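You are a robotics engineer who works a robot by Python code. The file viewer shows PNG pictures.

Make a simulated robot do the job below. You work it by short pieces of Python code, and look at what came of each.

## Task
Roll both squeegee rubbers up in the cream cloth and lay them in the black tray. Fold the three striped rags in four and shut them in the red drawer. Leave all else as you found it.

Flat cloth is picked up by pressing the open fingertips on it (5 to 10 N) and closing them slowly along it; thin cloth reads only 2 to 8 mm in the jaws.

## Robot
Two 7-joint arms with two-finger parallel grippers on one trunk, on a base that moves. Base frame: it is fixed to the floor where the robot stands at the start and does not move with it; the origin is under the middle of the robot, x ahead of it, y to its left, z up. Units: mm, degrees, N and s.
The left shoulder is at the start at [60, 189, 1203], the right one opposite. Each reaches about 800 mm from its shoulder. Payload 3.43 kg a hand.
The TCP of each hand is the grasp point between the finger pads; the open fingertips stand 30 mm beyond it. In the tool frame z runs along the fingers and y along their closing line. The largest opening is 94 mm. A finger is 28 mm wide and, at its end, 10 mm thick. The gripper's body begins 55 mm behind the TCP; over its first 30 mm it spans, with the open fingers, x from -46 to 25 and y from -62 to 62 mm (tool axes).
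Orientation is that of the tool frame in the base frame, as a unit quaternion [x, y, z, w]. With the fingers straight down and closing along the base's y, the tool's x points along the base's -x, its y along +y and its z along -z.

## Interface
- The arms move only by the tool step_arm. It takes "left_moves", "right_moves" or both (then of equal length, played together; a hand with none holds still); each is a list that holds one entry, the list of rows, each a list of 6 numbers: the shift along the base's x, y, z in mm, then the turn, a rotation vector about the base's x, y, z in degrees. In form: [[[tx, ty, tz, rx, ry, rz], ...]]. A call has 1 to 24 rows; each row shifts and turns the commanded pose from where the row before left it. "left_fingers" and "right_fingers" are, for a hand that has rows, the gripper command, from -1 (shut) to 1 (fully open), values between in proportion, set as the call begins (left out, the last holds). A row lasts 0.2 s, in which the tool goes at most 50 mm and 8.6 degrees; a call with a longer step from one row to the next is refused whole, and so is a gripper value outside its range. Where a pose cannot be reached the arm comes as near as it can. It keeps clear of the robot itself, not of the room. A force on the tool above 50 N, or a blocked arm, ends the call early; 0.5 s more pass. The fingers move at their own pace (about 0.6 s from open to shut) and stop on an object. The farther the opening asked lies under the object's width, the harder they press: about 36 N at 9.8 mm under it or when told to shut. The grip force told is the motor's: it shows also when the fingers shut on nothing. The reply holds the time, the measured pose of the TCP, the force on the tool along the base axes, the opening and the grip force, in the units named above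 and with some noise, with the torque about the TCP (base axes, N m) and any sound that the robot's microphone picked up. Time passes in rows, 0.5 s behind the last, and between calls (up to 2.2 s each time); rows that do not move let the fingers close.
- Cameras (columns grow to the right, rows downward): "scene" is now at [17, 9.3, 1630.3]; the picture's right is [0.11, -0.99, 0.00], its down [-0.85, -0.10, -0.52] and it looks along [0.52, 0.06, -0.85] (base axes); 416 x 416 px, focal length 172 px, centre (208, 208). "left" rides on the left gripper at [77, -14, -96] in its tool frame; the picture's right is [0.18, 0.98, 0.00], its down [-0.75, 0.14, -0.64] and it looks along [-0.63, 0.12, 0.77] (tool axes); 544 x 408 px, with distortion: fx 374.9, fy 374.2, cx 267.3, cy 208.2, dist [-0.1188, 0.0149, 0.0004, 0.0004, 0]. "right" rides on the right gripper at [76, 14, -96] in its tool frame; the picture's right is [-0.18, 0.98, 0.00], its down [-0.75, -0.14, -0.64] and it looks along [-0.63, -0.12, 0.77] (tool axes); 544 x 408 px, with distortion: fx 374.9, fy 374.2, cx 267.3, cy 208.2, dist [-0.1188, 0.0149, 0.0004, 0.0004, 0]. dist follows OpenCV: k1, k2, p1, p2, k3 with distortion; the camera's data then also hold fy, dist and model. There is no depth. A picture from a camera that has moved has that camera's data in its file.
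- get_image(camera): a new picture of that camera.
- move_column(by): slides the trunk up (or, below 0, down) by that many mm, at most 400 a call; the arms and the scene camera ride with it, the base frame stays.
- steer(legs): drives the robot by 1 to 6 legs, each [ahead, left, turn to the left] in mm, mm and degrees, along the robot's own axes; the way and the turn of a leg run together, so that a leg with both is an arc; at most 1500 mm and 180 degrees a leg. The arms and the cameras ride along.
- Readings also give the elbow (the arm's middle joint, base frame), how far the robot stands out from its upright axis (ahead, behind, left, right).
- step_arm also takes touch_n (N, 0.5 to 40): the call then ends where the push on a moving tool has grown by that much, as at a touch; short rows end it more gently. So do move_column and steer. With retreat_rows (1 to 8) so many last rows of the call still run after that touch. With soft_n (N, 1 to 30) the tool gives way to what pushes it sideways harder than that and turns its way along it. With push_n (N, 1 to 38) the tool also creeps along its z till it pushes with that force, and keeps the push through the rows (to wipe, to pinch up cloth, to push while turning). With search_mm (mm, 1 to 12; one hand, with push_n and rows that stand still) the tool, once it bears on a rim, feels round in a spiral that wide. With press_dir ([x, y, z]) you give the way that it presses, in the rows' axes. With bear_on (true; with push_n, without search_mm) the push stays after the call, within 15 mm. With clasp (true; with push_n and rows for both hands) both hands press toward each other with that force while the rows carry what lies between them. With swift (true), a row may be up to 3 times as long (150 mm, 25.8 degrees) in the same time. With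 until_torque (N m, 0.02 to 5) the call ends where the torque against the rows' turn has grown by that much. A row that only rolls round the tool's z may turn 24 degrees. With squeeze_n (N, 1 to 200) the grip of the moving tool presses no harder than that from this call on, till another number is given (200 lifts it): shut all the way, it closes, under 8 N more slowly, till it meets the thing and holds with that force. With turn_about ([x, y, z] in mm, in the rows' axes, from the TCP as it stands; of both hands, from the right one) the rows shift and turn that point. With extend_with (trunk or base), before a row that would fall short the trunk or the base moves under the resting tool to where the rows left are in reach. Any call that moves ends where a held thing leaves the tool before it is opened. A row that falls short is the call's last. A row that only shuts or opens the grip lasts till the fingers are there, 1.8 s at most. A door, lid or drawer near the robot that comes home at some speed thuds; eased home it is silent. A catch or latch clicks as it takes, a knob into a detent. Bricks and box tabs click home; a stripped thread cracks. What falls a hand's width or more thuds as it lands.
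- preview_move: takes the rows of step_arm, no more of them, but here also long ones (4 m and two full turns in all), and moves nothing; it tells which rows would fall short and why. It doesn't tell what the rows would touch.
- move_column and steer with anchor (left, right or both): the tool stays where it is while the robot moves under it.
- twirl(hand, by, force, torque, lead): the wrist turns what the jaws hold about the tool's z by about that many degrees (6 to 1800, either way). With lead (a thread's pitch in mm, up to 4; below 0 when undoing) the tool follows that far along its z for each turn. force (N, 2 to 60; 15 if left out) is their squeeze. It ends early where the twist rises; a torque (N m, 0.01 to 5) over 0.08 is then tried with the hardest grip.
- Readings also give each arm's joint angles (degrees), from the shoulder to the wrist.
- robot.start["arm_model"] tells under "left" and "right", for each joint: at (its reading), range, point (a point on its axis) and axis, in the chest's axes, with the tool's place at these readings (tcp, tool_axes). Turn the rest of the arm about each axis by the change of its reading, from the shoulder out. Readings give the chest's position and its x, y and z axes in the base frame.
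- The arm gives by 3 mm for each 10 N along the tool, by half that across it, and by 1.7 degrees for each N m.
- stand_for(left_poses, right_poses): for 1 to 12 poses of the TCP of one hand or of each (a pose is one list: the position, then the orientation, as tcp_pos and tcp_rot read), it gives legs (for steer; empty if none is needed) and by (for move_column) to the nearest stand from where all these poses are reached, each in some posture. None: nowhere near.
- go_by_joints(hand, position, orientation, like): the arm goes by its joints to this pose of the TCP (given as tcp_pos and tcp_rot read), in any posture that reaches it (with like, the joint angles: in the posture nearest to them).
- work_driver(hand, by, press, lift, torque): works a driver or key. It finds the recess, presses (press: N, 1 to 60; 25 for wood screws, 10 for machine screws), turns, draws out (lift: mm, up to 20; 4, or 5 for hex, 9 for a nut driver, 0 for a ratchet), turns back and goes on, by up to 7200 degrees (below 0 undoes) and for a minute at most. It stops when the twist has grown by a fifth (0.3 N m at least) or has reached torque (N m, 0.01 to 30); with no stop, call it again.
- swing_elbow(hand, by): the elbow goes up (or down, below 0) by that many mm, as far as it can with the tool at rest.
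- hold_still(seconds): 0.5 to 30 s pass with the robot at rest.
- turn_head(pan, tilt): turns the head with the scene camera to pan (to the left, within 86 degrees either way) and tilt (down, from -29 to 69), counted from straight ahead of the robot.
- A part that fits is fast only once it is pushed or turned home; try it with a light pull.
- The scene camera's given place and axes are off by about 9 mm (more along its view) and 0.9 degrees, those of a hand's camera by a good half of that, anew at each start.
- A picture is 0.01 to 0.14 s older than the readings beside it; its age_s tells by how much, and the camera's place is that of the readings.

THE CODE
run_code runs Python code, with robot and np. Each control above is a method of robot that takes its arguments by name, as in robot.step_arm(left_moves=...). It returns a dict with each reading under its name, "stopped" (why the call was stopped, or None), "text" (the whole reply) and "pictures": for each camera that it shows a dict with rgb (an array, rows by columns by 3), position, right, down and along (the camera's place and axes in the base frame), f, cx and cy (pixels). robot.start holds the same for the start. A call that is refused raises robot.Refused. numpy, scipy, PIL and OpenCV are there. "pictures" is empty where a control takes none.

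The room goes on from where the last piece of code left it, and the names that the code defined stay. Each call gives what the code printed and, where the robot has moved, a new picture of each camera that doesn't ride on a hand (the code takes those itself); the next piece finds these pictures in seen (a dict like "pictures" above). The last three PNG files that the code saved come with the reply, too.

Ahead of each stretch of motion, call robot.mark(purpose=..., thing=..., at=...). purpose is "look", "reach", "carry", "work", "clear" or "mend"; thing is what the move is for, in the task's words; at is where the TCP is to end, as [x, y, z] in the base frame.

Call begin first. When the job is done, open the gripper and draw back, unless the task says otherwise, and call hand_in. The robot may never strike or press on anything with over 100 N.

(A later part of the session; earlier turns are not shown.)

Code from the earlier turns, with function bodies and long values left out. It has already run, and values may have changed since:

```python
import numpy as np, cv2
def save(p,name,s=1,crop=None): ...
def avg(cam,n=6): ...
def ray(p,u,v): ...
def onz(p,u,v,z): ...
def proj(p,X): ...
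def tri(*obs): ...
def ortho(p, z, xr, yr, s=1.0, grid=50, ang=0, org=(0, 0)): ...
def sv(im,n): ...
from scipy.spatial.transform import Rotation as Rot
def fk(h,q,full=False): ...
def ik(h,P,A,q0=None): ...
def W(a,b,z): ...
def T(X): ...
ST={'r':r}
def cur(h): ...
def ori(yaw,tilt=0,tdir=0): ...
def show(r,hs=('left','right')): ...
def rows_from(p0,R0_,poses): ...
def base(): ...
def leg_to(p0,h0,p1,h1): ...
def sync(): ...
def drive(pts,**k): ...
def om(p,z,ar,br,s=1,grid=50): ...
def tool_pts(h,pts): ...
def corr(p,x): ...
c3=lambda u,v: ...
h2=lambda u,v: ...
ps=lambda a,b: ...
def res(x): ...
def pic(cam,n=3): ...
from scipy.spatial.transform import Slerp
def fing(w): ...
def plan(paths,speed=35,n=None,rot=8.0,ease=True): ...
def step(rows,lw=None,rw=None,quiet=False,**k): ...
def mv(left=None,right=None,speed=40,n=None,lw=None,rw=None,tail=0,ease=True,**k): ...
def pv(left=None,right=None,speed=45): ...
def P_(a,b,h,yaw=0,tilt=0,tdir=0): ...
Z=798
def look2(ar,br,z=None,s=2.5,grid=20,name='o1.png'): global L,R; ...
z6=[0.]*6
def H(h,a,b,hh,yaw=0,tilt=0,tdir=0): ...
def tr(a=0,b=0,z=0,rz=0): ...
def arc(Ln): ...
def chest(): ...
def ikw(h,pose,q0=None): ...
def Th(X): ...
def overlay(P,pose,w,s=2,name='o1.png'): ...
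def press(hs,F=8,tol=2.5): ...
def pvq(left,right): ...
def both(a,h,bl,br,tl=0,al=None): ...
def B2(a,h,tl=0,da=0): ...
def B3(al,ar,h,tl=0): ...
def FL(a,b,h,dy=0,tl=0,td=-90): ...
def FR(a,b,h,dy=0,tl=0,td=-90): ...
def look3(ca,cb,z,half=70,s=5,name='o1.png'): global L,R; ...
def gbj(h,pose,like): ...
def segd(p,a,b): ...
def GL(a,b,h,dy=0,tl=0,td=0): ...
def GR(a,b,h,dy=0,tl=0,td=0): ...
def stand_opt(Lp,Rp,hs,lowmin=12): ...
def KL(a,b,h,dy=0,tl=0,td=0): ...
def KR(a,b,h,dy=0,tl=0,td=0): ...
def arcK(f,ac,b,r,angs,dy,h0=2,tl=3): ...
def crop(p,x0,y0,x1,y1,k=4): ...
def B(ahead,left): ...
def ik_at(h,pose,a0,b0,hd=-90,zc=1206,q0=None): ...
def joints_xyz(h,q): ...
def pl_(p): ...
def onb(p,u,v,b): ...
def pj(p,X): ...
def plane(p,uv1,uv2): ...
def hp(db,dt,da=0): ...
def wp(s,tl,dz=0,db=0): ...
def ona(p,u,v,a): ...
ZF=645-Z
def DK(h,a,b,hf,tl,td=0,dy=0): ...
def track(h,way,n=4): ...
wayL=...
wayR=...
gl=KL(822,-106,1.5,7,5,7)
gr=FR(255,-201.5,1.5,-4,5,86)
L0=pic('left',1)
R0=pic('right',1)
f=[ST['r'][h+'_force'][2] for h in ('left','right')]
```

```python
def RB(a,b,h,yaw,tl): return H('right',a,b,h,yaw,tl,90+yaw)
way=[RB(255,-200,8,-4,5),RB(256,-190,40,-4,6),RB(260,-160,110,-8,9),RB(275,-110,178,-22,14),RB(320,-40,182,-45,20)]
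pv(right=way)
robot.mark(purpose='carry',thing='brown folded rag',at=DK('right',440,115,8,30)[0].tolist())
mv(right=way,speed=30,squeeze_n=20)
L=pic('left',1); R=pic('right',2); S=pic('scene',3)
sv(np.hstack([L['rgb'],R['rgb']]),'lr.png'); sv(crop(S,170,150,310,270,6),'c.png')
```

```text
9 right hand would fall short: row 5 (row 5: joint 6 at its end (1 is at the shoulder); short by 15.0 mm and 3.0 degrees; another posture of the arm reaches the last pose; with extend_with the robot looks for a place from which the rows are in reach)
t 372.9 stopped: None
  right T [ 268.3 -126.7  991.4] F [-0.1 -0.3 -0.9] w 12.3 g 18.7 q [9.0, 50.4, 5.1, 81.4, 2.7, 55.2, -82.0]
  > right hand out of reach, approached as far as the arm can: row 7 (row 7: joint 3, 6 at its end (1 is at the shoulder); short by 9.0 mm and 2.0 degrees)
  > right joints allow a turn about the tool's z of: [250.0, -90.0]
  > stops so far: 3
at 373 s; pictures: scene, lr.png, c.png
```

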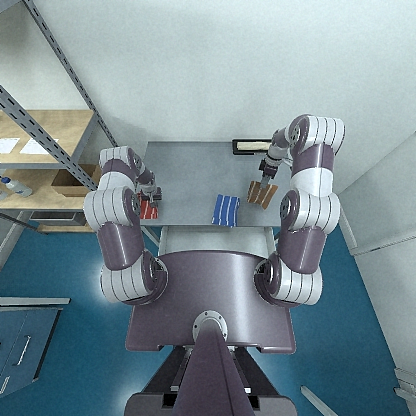

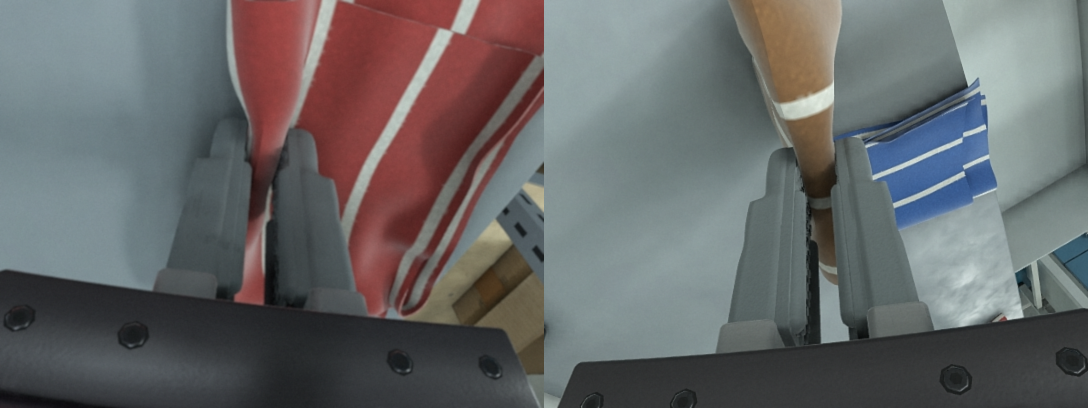

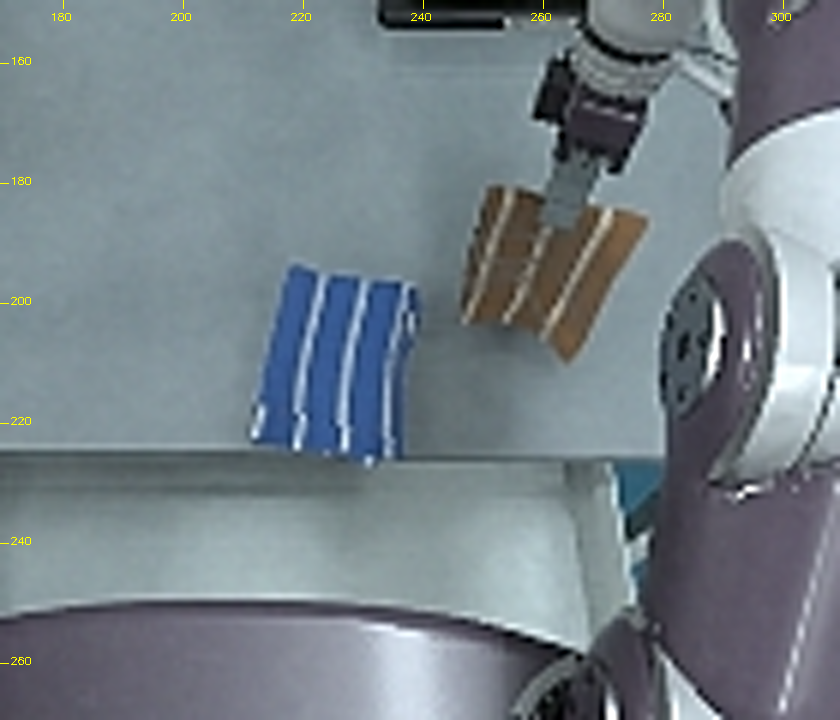

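```python
BL=118
wayA=[H('right',295,-50,184,-42,11,30),H('right',350,50,186,-70,18,5),H('right',470,108,150,-87,25,0),H('right',585,BL,70,-90,27,0),DK('right',612,BL,178,28)]
wayB=[DK('right',590,BL,140,28),DK('right',535,BL,85,29),DK('right',480,BL,38,30),DK('right',445,BL,16,32)]
pv(right=wayA+wayB); track('right',wayA+wayB)
```

```text
21 right hand would fall short: row 11, 12, 13, 14, 15, 16, 17, 18, 19, 20, 21 (row 11: the arm would meet the robot's body; short by 31.0 mm and 2.0 degrees; another posture of the arm reaches the last pose; with extend_with the robot looks for a place from which the rows are in reach)
[295. -50. 982.] [ 10.7  32.5  11.9 104.7  13.3  38.8 -69.7] 0.0 el [ 275.4 -230.7  223.6] wr [ 441.1 -261.8    9.3]
[350.  50. 984.] [ 10.8  15.4  23.1 126.5  42.3  26.2 -70.8] 0.0 el [ 223.2 -221.2  256.2] wr [ 325.  -240.4    3.9]
[470. 108. 948.] [-11.7   0.1  54.2 120.9  91.4  24.4 -81.6] 0.0 el [ 204.4 -159.2  223.8] wr [ 260.7 -147.3  -42.7]
[585. 118. 868.] [-37.9  10.5  72.7  92.9 121.3  24.7 -82.7] 0.0 el [208.7 -72.4 141. ] wr [ 250.8  -39.8 -126.4]
[612. 118. 823.] [-41.9  20.9  76.3  79.8 127.4  26.  -84.9] 0.0 el [214.2 -49.3  94.9] wr [ 250.9  -16.4 -173.3]
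[590. 118. 785.] [-38.1  27.3  80.7  72.6 129.2  28.4 -91.2] 0.0 el [225.9 -58.   59.5] wr [ 250.9  -38.4 -211.3]
[535. 118. 730.] [ -25.6   39.6   85.    62.5  125.9   32.6 -102. ] 0.0 el [249.7 -97.7   4.4] wr [ 251.   -97.1 -268.2]
[480. 118. 683.] [  -9.9   53.8   83.    53.9  116.5   33.3 -109.5] 0.0 el [ 266.7 -153.1  -45. ] wr [ 251.1 -155.7 -317.2]
[445. 118. 661.] [   2.5   62.6   78.4   50.7  105.9   33.3 -111.8] 0.0 el [ 272.  -198.9  -71.6] wr [ 251.2 -197.7 -343.4]
at 375 s; pictures: scene
```

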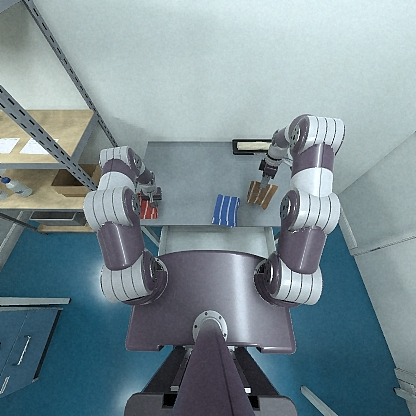

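```python
wl=[KL(823,-106,8,7,5,7),KL(833,-104,40,7,6,7),KL(852,-100,100,5,10,5),KL(845,-92,138,3,14,0)]
p0,R0_=cur('right'); e_=H('right',285,-95,184,-45,9,10); sl=Slerp([0,1],Rot.concatenate([R0_,e_[1]]))
wr=[(p0+(e_[0]-p0)*f,sl(f)) for f in (0.07,0.3,0.7,1.0)]
rows=plan({'left':wl,'right':wr},30)
t=robot.preview_move(left_moves=[rows['left']],right_moves=[rows['right']])['text']; print(t)
if t.startswith('every row'):
    robot.mark(purpose='carry',thing='red and brown folded rags',at=DK('left',650,BL,8,30)[0].tolist())
    r=mv(left=wl,right=wr,speed=30,squeeze_n=20)
    if r['left_width']>4 and r['right_width']>4: drive([(518,500,-90)])
L=pic('left',1); R=pic('right',2); S=pic('scene',3)
sv(np.hstack([L['rgb'],R['rgb']]),'lr.png'); sv(crop(S,110,130,330,290,4),'c.png')
```

```text
every row is in reach
t 378.0 stopped: None
  left T [837.6 -92.1 965.5] F [ 0.5 -0.1  0. ] w 3.5 g 22.0 q [11.6, 30.6, 33.6, 84.5, -26.4, 31.3, 14.3]
  right T [ 280.4  -96.  1012.3] F [-0.5 -0.2 -1.1] w 12.2 g 18.3 q [11.0, 36.2, 10.5, 97.9, 12.7, 39.3, -66.1]
  > left joints allow a turn about the tool's z of: [190.0, -160.0]
  > right joints allow a turn about the tool's z of: [240.0, -100.0]
  > stops so far: 3
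at 378 s; pictures: scene, lr.png, c.png
```

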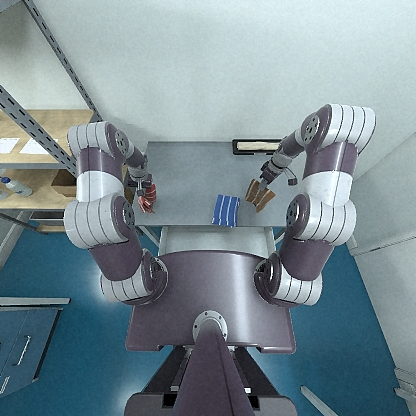

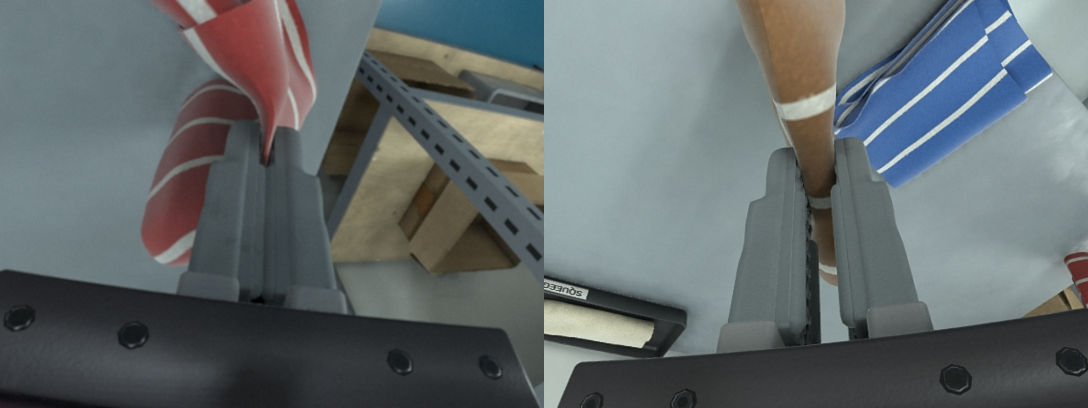

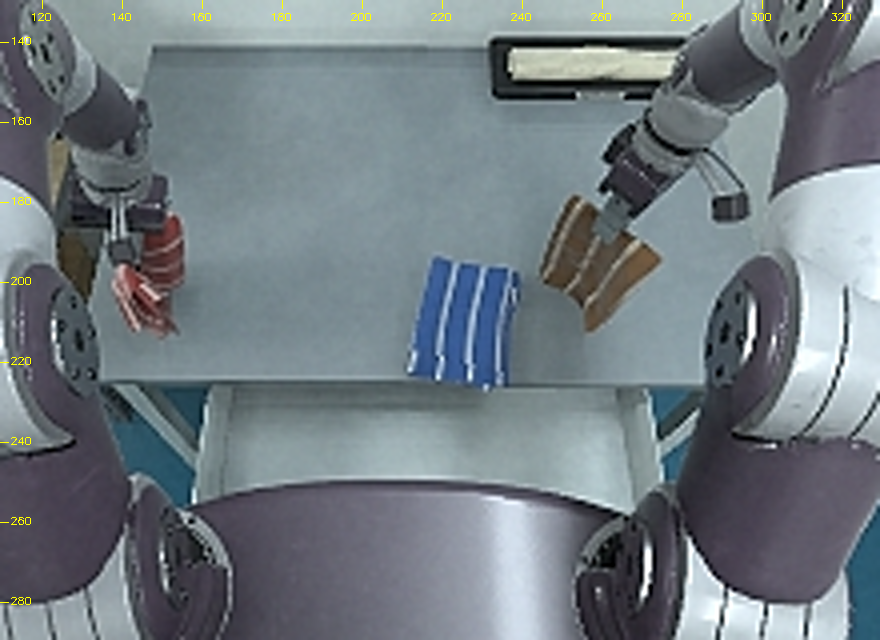

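```python
L=pic('left',4); R=pic('right',4); S=pic('scene',8)
sv(crop(L,110,0,370,300,3),'c1.png'); sv(crop(S,120,165,180,230,12),'c2.png'); sv(crop(R,464,220,544,340,7),'c3.png')
print(T(L['position']),T(R['position']),T(S['position']))
```

```text
[ 800.1  -19.7 1052.9] [ 218.9  -36.2 1094.7] [ 519.5  361.4 1632. ]
at 380 s; pictures: c1.png, c2.png, c3.png
```

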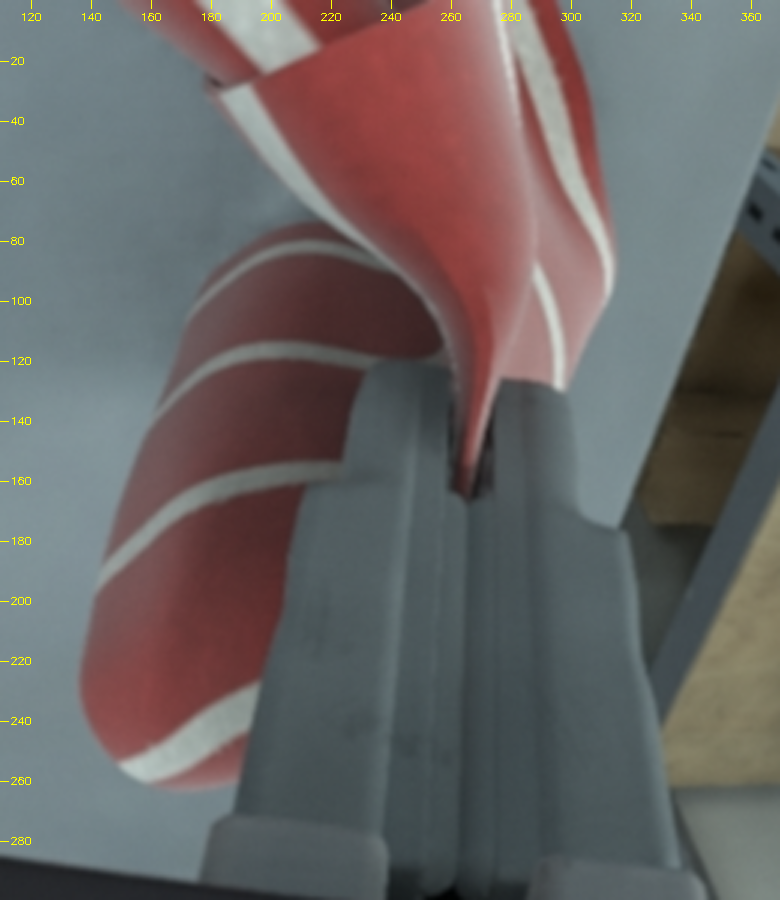

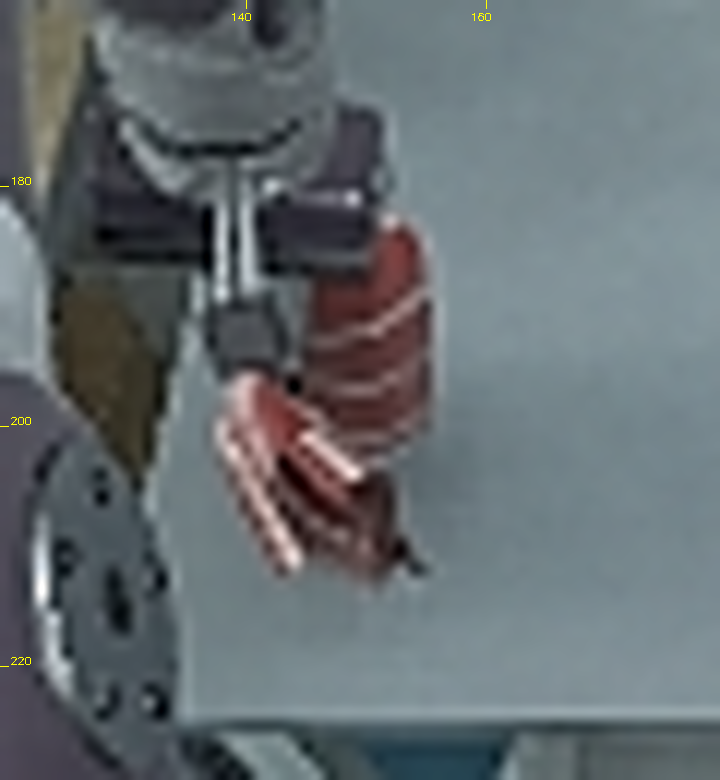

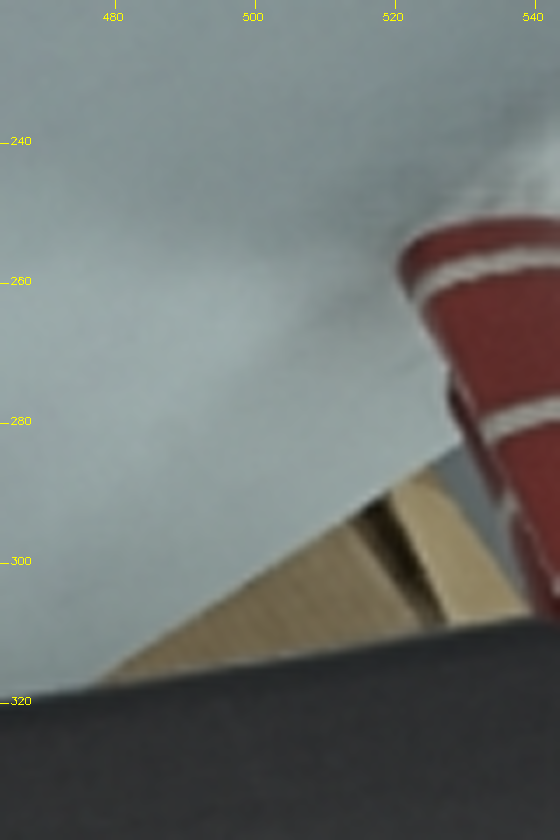

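```python
for nm,l_,s_ in [('stripe2 left',(143,194),(155,188.5)),('stripe3 left',(162,139),(155,195)),('stripe4 left',(173,105),(154,200.3)),('stripe1',(152,256),(152,182.6)),('B near corner',(179,28),(149.7,204.3))]:
    X,e=tri((L,*l_),(S,*s_)); print(nm,Th(X),e)
for nm,l_,r_ in [('stripe4',(200,83),(538,257)),('stripe4b',(173,105),(523,262)),('stripe3',(162,139),(533,282))]:
    X,e=tri((L,*l_),(R,*r_)); print(nm,Th(X),e)
for nm,s_ in [('corner',(155,212.3)),('c2',(151,213)),('c3',(143.5,212.3))]:
    print(nm,[Th(onz(S,*s_,Z+h)) for h in (0,40,80)])
print(ST['r']['left_force'],ST['r']['right_force'])
```

```text
stripe2 left [ 800.6 -136.8  111.1] [2.0, 2.0]
stripe3 left [ 810.5 -128.4   68.3] [4.9, 4.9]
stripe4 left [ 818.7 -115.5   42.7] [9.2, 9.2]
stripe1 [ 805.9 -145.1  146. ] [0.5, 0.5]
B near corner [816.2 -61.   88.5] [7.0, 7.0]
stripe4 [ 834.8 -121.9   14.4] [0.6, 0.6]
stripe4b [ 818.9 -141.    14. ] [1.3, 1.3]
stripe3 [ 811.4 -145.6   51.5] [0.9, 0.9]
corner [array([818.5, -54.7,   0. ]), array([804.2, -34.8,  40. ]), array([789.8, -14.8,  80. ])]
c2 [array([839.6, -50.4,   0. ]), array([824.3, -30.6,  40. ]), array([808.9, -10.9,  80. ])]
c3 [array([881.3, -54.4,   0. ]), array([863.9, -34.5,  40. ]), array([846.6, -14.5,  80. ])]
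[0.5, 0.1, 0.0] [-0.4, -0.4, -1.1]
at 380 s; pictures: none, as the robot has not moved
```

```python
def camat(h,pose,P):
    p0,R0_=P['tcp'][h]; dR=pose[1]*R0_.inv(); Q=dict(P)
    Q['position']=pose[0]+dR.apply(np.array(P['position'])-p0)
    for k in ('right','down','along'): Q[k]=dR.apply(np.array(P[k]))
    return Q
for c in [(450,-40,198,-45,26,0),(480,-30,198,-50,26,0),(480,-30,198,-40,26,0),(480,-20,198,-55,28,0)]:
    ps=H('right',*c); Q=camat('right',ps,R)
    print(c,[pj(Q,W(a,b,Z+h)).round() for a,b,h in [(830,-10,150),(830,-10,0),(810,-170,150),(810,-170,0)]]); pv(right=[ps])
```

```text
(450, -40, 198, -45, 26, 0) [array([519., 184.]), array([441., 102.]), array([408., 264.]), array([353., 180.])]
5 every row is in reach
(480, -30, 198, -50, 26, 0) [array([523., 169.]), array([436.,  88.]), array([412., 261.]), array([351., 176.])]
6 every row is in reach
(480, -30, 198, -40, 26, 0) [array([486., 201.]), array([415., 113.]), array([370., 275.]), array([321., 185.])]
6 every row is in reach
(480, -20, 198, -55, 28, 0) [array([524., 150.]), array([431.,  75.]), array([420., 250.]), array([354., 170.])]
6 every row is in reach
at 380 s; pictures: scene
```

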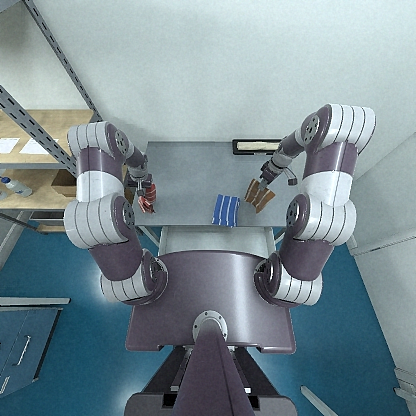

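```python
ps=H('right',485,-28,198,-54,26,0)
robot.mark(purpose='carry',thing='brown folded rag',at=DK('right',440,BL,8,30)[0].tolist())
mv(right=[H('right',340,-70,198,-47,14,5),ps],speed=34)
R=pic('right',4); L=pic('left',2); S=pic('scene',4)
sv(np.hstack([L['rgb'],R['rgb']]),'lr.png'); sv(crop(R,310,30,544,300,3.5),'c1.png'); sv(crop(S,120,150,260,270,6),'c2.png')
```

```text
t 382.1 stopped: None
  right T [ 472.1  -28.  1022.5] F [-1.2 -1.  -1.6] w 11.8 g 17.9 q [-8.7, 24.1, 20.3, 112.4, 56.9, 31.4, -78.7]
  > right joints allow a turn about the tool's z of: [250.0, -100.0]
  > stops so far: 3
at 382 s; pictures: scene, lr.png, c1.png, c2.png
```

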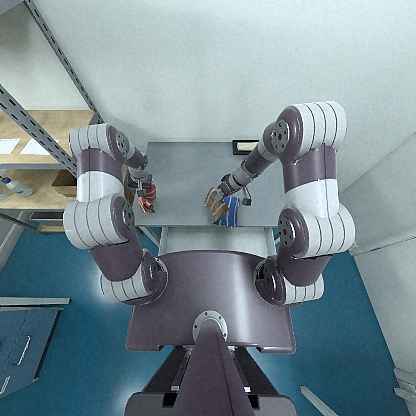

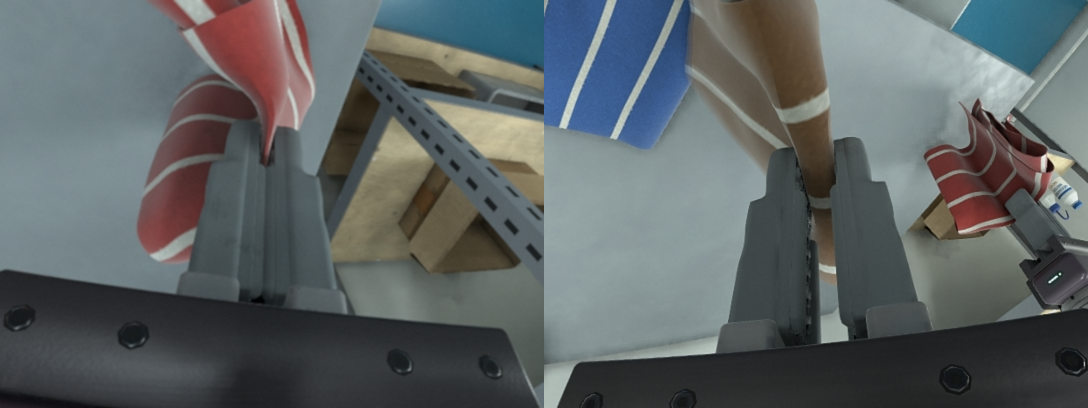

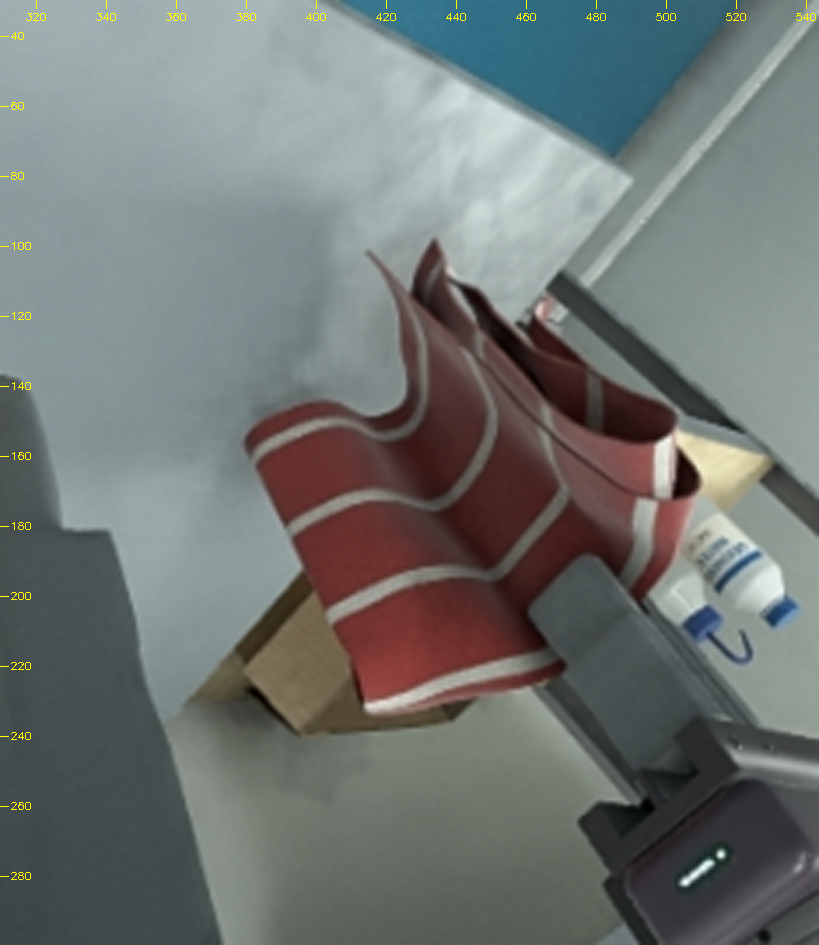

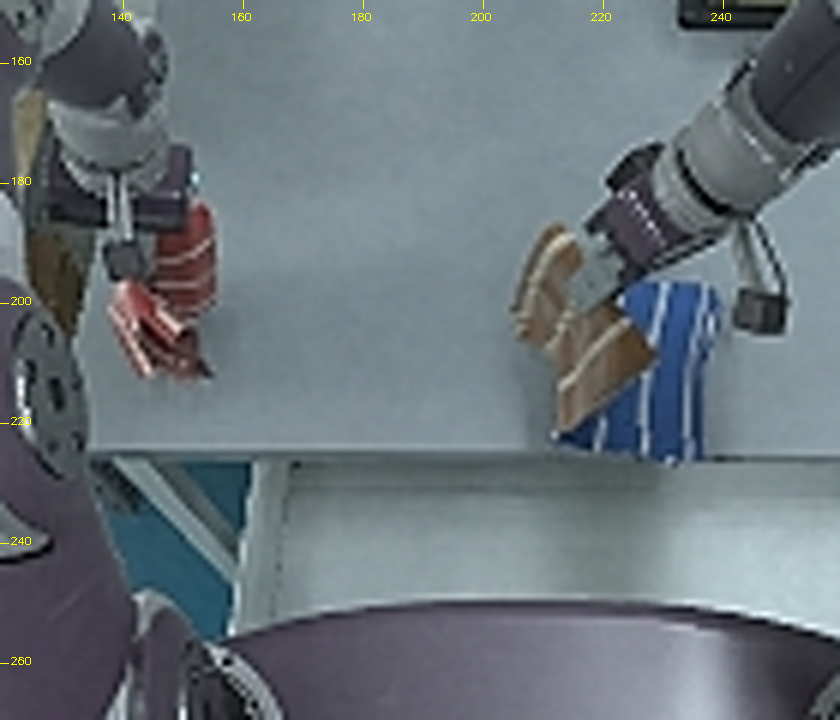

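```python
robot.mark(purpose='carry',thing='brown folded rag',at=DK('right',440,BL,8,30)[0].tolist())
drive([(518,463,-90)],anchor='left')
BL=128
wayA=[H('right',560,112,185,-75,27,0),H('right',640,BL,95,-90,27,0),DK('right',668,BL,185,27)]
wayB=[DK('right',645,BL,145,27),DK('right',590,BL,92,28),DK('right',530,BL,48,29),DK('right',480,BL,24,30),DK('right',448,BL,16,32)]
pv(right=wayA+wayB); track('right',wayA+wayB)
R=pic('right',2); L=pic('left',2); sv(np.hstack([L['rgb'],R['rgb']]),'lr.png')
```

```text
t 385.1 stopped: None
  left T [837.9 -95.2 964.6] F [ 0.4 -0.2 -0.1] w 3.5 g 21.3 q [9.6, 49.2, 23.1, 61.1, -18.9, 45.8, 6.9]
  right T [ 471.8   64.  1022.1] F [-1.3 -0.6 -1.8] w 11.8 g 17.3 q [-8.8, 24.1, 20.2, 112.4, 56.8, 31.4, -78.6]
  > stops so far: 3
base [518.  463.8   0. ] -90.1
15 every row is in reach
[560. 112. 983.] [-23.2  22.7  23.3 116.1  76.2  25.5 -64.3] 0.0 el [ 241.5 -110.9  232.4] wr [348.2 -65.  -14.3]
[640. 128. 893.] [-36.7  35.6  33.7  99.1 103.3  22.  -64.6] 0.0 el [261.  -38.1 153.5] wr [ 332.2   15.  -104.3]
[668. 128. 830.] [-40.3  46.7  37.1  86.1 110.7  21.7 -68.8] 0.0 el [269.4 -10.3  92.6] wr [ 332.3   43.  -167.3]
[645. 128. 790.] [-37.4  50.8  42.6  80.1 115.5  23.6 -77.1] 0.0 el [280.2 -19.8  57.3] wr [ 332.5   20.  -207.3]
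[590. 128. 737.] [-28.8  57.4  49.2  73.  118.   27.8 -89.3] 0.0 el [300.2 -56.5   7.9] wr [ 332.8  -38.6 -262.2]
[530. 128. 693.] [-17.6  65.7  50.9  67.2 113.8  30.3 -97.3] 0.0 el [ 316.8 -107.4  -36.1] wr [ 333.1 -102.1 -308.2]
[480. 128. 669.] [  -6.9   71.8   49.5   64.3  106.2   31.1 -101. ] 0.0 el [ 324.9 -156.9  -61.7] wr [ 333.4 -155.7 -334.3]
[448. 128. 661.] [   1.2   75.5   47.    63.6   98.4   32.4 -101.6] 0.0 el [ 327.3 -194.8  -73.9] wr [ 333.6 -194.7 -346.5]
at 386 s; pictures: scene, lr.png
```

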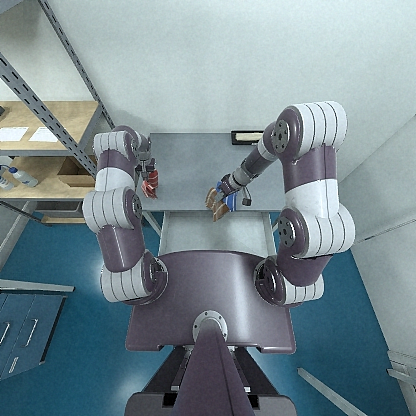

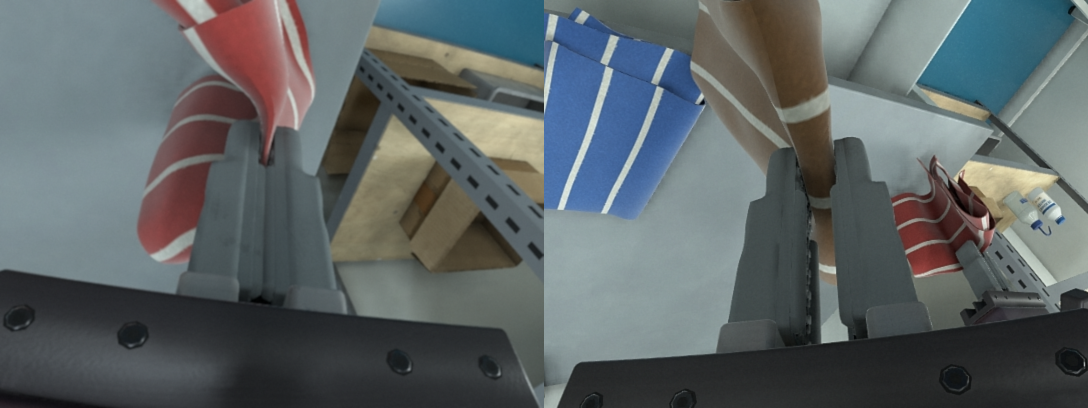

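```python
robot.mark(purpose='carry',thing='brown folded rag',at=wayB[-1][0].tolist())
mv(right=wayA,speed=32)
R=pic('right',2); S=pic('scene',3); sv(cv2.resize(R['rgb'],None,fx=1.5,fy=1.5),'r.png'); sv(crop(S,140,170,290,270,6),'c2.png')
```

```text
t 388.6 stopped: None
  right T [654.2 129.1 856.6] F [-1.  -0.8 -1.3] w 9.3 g 18.3 q [-40.3, 44.5, 40.8, 84.0, 109.7, 21.7, -67.7]
  > right joints allow a turn about the tool's z of: [250.0, -160.0]
  > stops so far: 3
at 389 s; pictures: scene, r.png, c2.png
```

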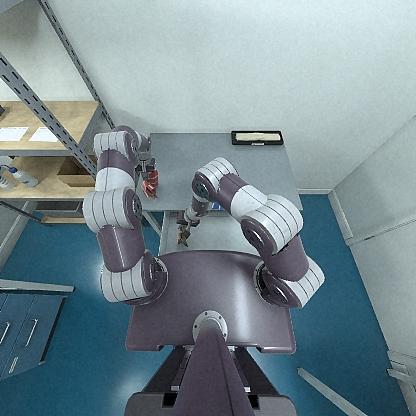

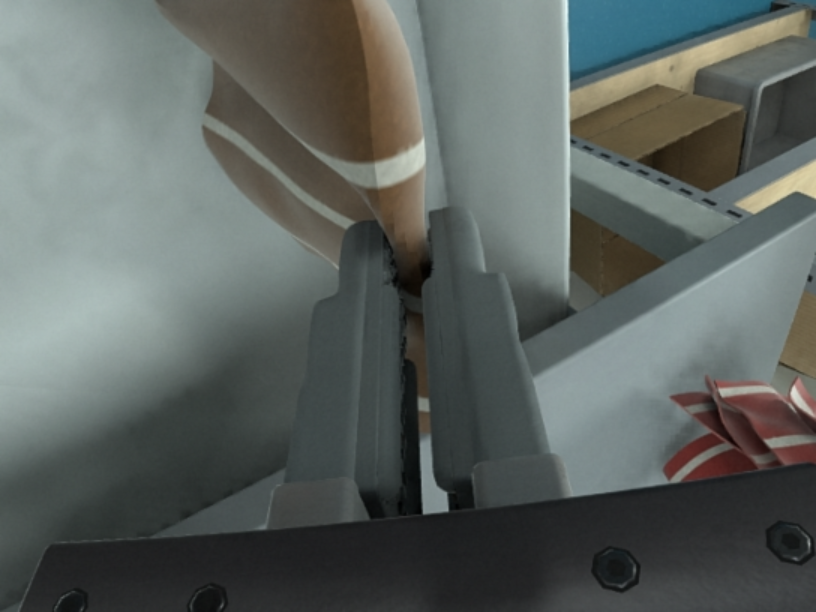

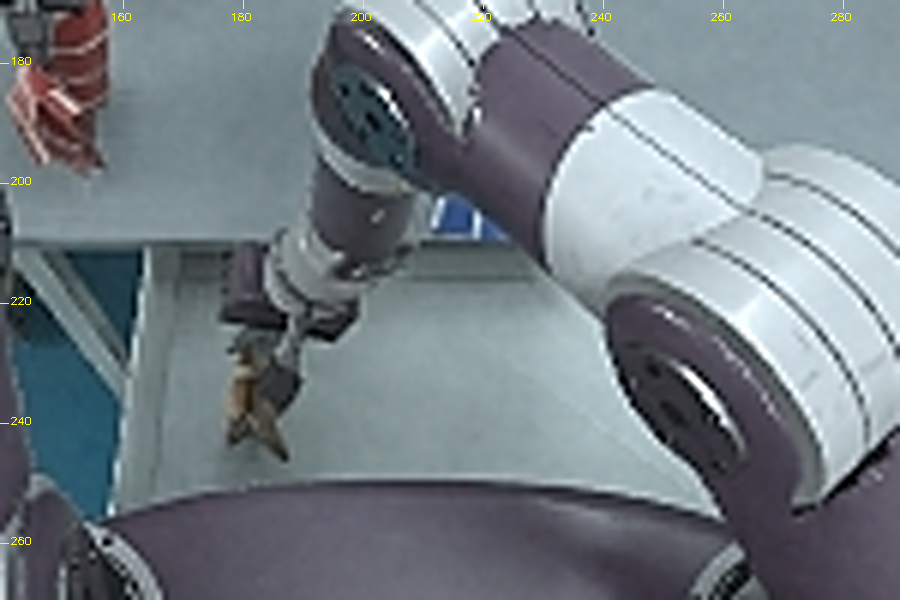

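```python
wayB=[DK('right',640,BL,160,27),DK('right',580,BL,105,28),DK('right',515,BL,58,29),DK('right',462,BL,28,30),DK('right',424,BL,17,31)]
robot.mark(purpose='carry',thing='brown folded rag',at=wayB[-1][0].tolist())
mv(right=wayB,speed=26)
R=pic('right',2); S=pic('scene',3); sv(cv2.resize(R['rgb'],None,fx=1.5,fy=1.5),'r.png'); sv(crop(S,140,170,290,270,6),'c2.png')
sv(om(R,650,(380,640),(20,260),2.5,20),'o1.png')
```

```text
t 391.8 stopped: None
  right T [408.6 127.4 688.3] F [-1.1 -0.9 -1.3] w 9.1 g 18.4 q [5.2, 73.9, 47.5, 64.6, 94.6, 30.7, -101.7]
  > right joints allow a turn about the tool's z of: [290.0, -110.0]
  > stops so far: 3
at 392 s; pictures: scene, r.png, c2.png, o1.png
```

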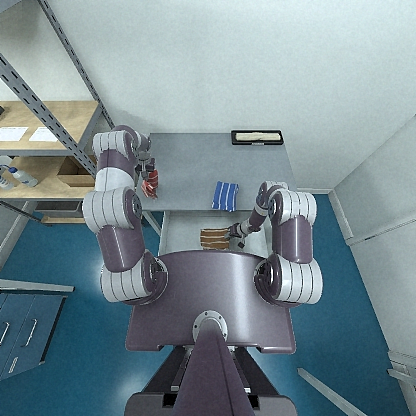

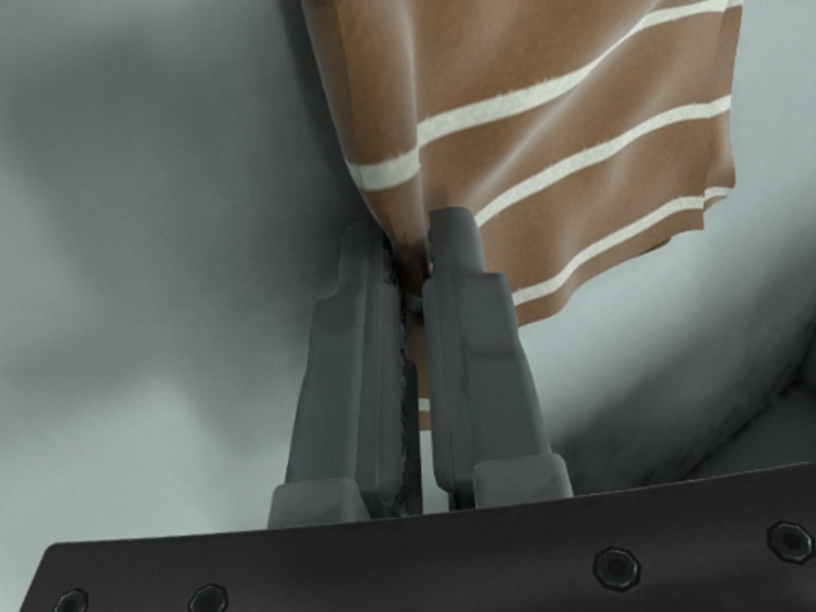

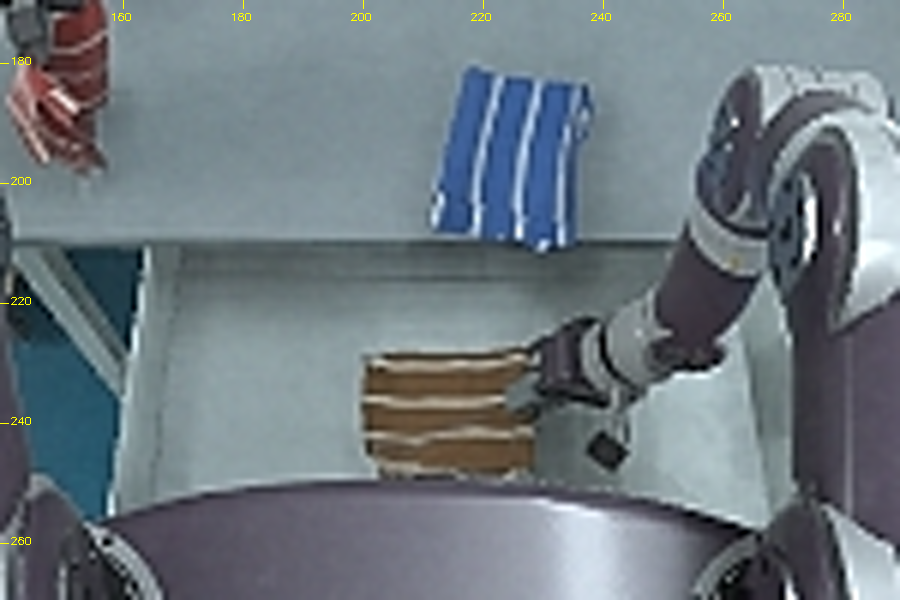

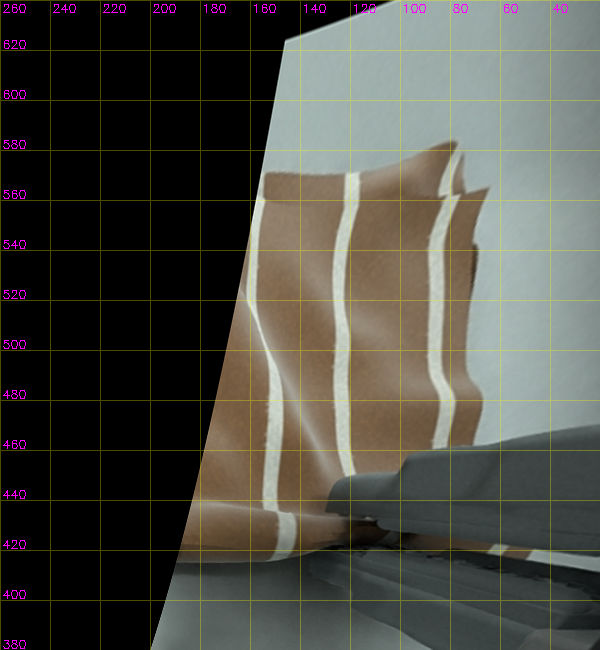

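```python
wayC=[DK('right',408,BL,40,31),DK('right',385,BL,95,28),DK('right',368,BL-10,190,22),H('right',355,50,105,-92,15,0)]
pv(right=wayC)
robot.mark(purpose='clear',thing='brown folded rag',at=wayC[-1][0].tolist())
step({'right':[tr(-1,0,2),tr(-2,0,2)]},rw=36,squeeze_n=200)
mv(right=wayC[:2],speed=26)
R=pic('right',2); sv(cv2.resize(R['rgb'],None,fx=1.5,fy=1.5),'r.png')
mv(right=wayC[2:],speed=40,rw=46)
S=pic('scene',4); sv(crop(S,140,170,290,270,6),'c2.png')
```

```text
8 every row is in reach
t 392.6 stopped: None
  right T [405.  127.6 692.7] F [-1.1 -0.5 -1.3] w 36.2 g 0.1 q [5.9, 72.8, 47.8, 65.5, 94.0, 30.6, -101.8]
  > right joints allow a turn about the tool's z of: [290.0, -110.0]
  > stops so far: 3
t 394.0 stopped: None
  right T [371.  128.5 765.8] F [-1.2 -0.9 -1.1] w 36.2 g 0.0 q [11.3, 54.4, 52.1, 79.3, 90.3, 27.5, -103.4]
  > right joints allow a turn about the tool's z of: [290.0, -100.0]
  > stops so far: 3
t 395.6 stopped: None
  right T [347.5  49.6 932.4] F [-1.  -0.4 -1. ] w 46.2 g 0.0 q [5.6, 43.7, 11.8, 111.7, 47.2, 20.6, -49.3]
  > right joints allow a turn about the tool's z of: [220.0, -130.0]
  > stops so far: 3
at 396 s; pictures: scene, r.png, c2.png
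```

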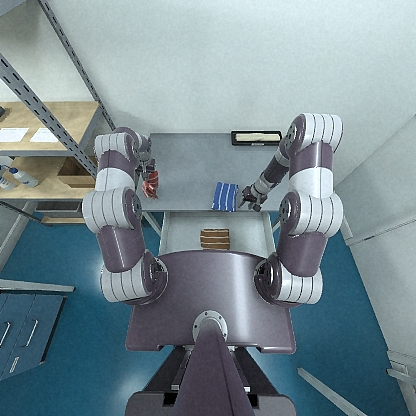

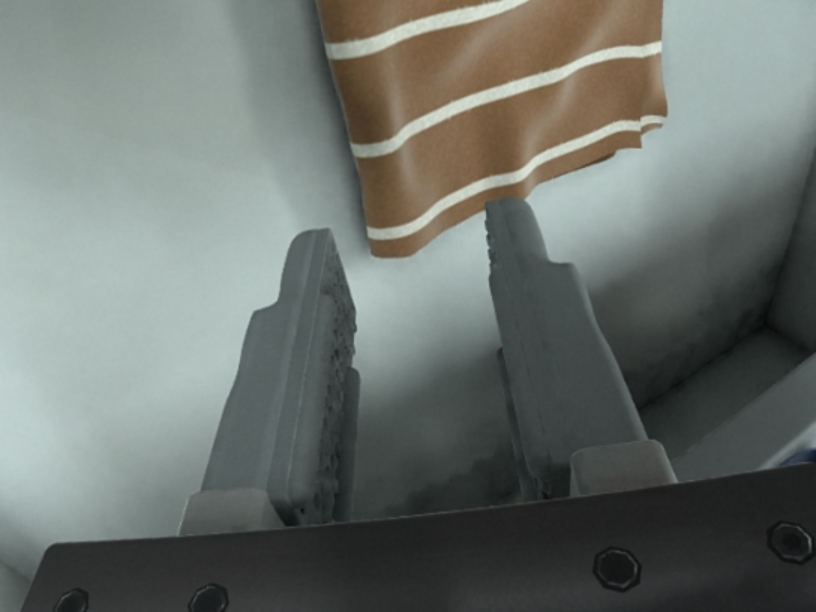

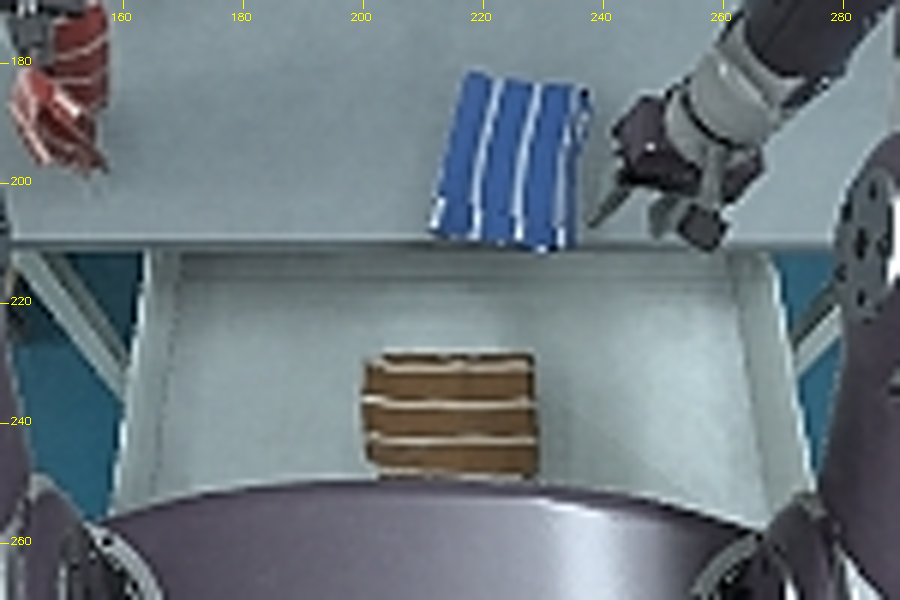

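```python
wayA=[KL(835,-75,152,3,15,0),KL(785,20,157,2,20,0),KL(732,108,148,1,25,0),KL(724,BL,100,0,26,0),KL(728,BL,52,0,26,0),DK('left',755,BL,160,26)]
wayB=[DK('left',738,BL,135,26),DK('left',692,BL,92,27),DK('left',648,BL,48,29),DK('left',612,BL,17,30)]
rows=plan({'left':wayA+wayB},45); t=robot.preview_move(left_moves=[rows['left']])['text']; print(t); track('left',wayA+wayB)
if t.startswith('every row'):
    robot.mark(purpose='carry',thing='red folded rag',at=wayB[-1][0].tolist())
    mv(left=wayA,speed=24)
L=pic('left',2); R=pic('right',2); S=pic('scene',4); sv(np.hstack([L['rgb'],R['rgb']]),'lr.png'); sv(crop(S,140,170,290,270,6),'c2.png')
```

```text
every row is in reach
[835.  -75.  952.6] [  8.2  41.9  28.8  64.9 -21.5  44.2  10.5] 0.0 el [322.8 226.1 138.7] wr [534.7 256.7 -30.2]
[785.   20.  957.6] [ -0.2  21.3  43.6  85.1 -35.9  35.7  32.9] 0.0 el [274.1 187.3 184.9] wr [439.9 186.8 -31.6]
[732.  108.  948.6] [-14.1   8.1  56.5  96.1 -45.8  34.8  56.9] 0.0 el [233.2 144.2 194.9] wr [352.2 114.6 -48.7]
[724.  128.  900.6] [-17.3  12.1  64.8  90.9 -52.7  31.7  67.5] 0.0 el [245.  129.8 158.4] wr [332.4 102.9 -98.5]
[728.  128.  852.6] [-16.6  19.6  70.3  81.7 -58.7  29.4  73.6] 0.0 el [261.5 127.7 116. ] wr [ 332.5  106.9 -146.5]
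[755.  128.  807.6] [-11.3  26.5  76.1  71.7 -67.9  27.6  78.1] 0.0 el [272.2 145.6  74.2] wr [ 332.5  133.9 -191.5]
[738.  128.  782.6] [-14.6  33.1  75.5  66.5 -66.3  27.6  80.1] 0.0 el [277.  131.1  50.1] wr [ 332.6  116.9 -216.5]
[692.  128.  739.6] [-23.8  47.4  69.5  58.2 -58.1  29.2  81.1] 0.0 el [280.3  90.1   5.3] wr [ 332.9   67.2 -261.4]
[648.  128.  695.6] [-32.1  63.7  59.6  49.4 -48.2  33.3  79. ] 0.0 el [275.   52.1 -45.2] wr [ 333.2   16.  -309.2]
[612.  128.  664.6] [-37.7  76.1  50.4  42.4 -40.3  37.7  75.7] 0.0 el [265.1  28.7 -83.5] wr [ 333.4  -23.6 -342.3]
t 400.3 stopped: None
  left T [742.3 127.6 835.1] F [ 0.7 -0.1  0.3] w 3.5 g 21.1 q [-11.1, 25.1, 75.3, 73.9, -67.8, 27.6, 77.9]
  > left joints allow a turn about the tool's z of: [290.0, -110.0]
  > stops so far: 3
at 400 s; pictures: scene, lr.png, c2.png
```

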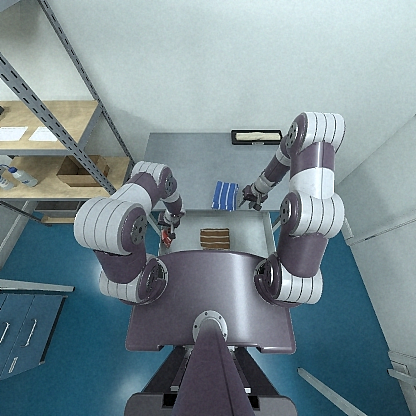

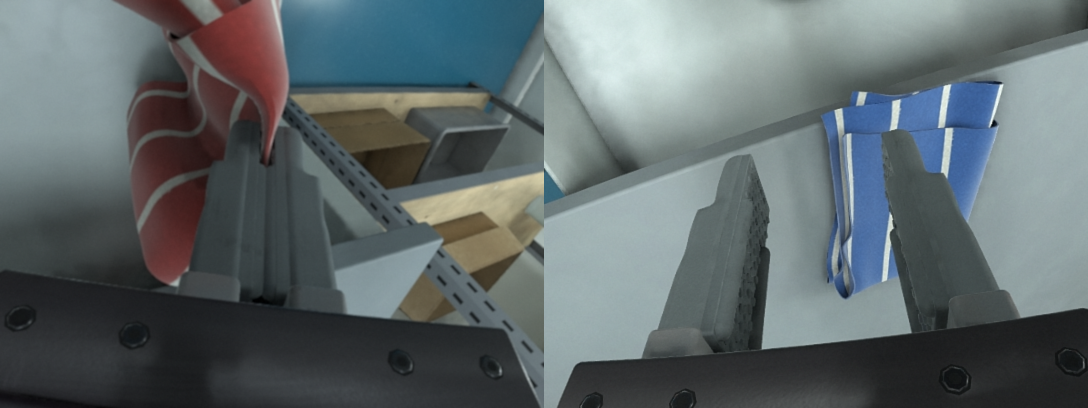

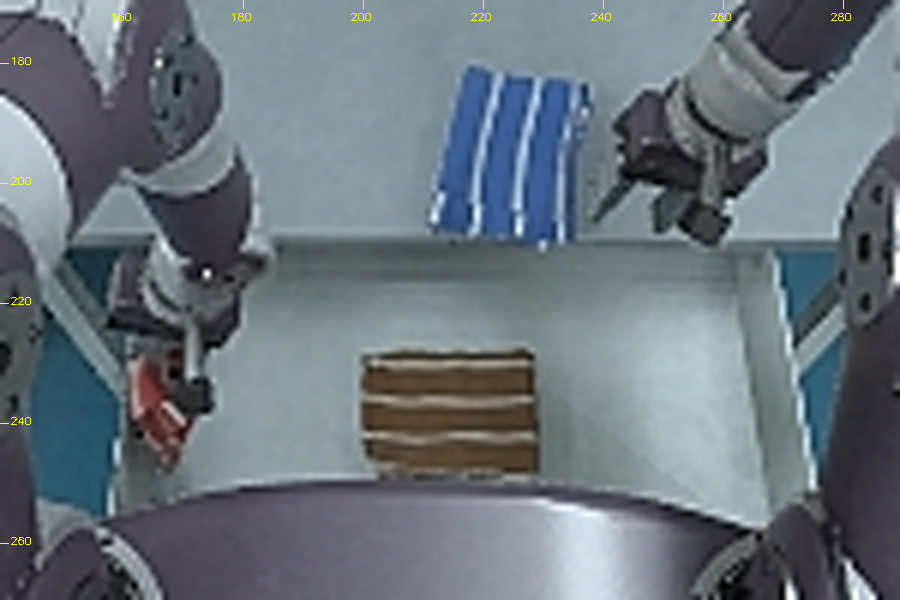

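```python
robot.mark(purpose='carry',thing='red folded rag',at=wayB[-1][0].tolist())
mv(left=wayB,speed=20)
L=pic('left',2); S=pic('scene',4); sv(cv2.resize(L['rgb'],None,fx=1.5,fy=1.5),'l.png'); sv(crop(S,140,170,290,270,6),'c2.png')
sv(om(L,652,(560,790),(10,260),2.5,20),'o1.png')
```

```text
t 403.2 stopped: None
  left T [596.3 129.  689.9] F [0.6 0.2 0.7] w 3.5 g 22.0 q [-37.8, 73.8, 51.8, 43.8, -40.6, 37.1, 75.9]
  > left joints allow a turn about the tool's z of: [260.0, -100.0]
  > stops so far: 3
at 403 s; pictures: scene, l.png, c2.png, o1.png
```

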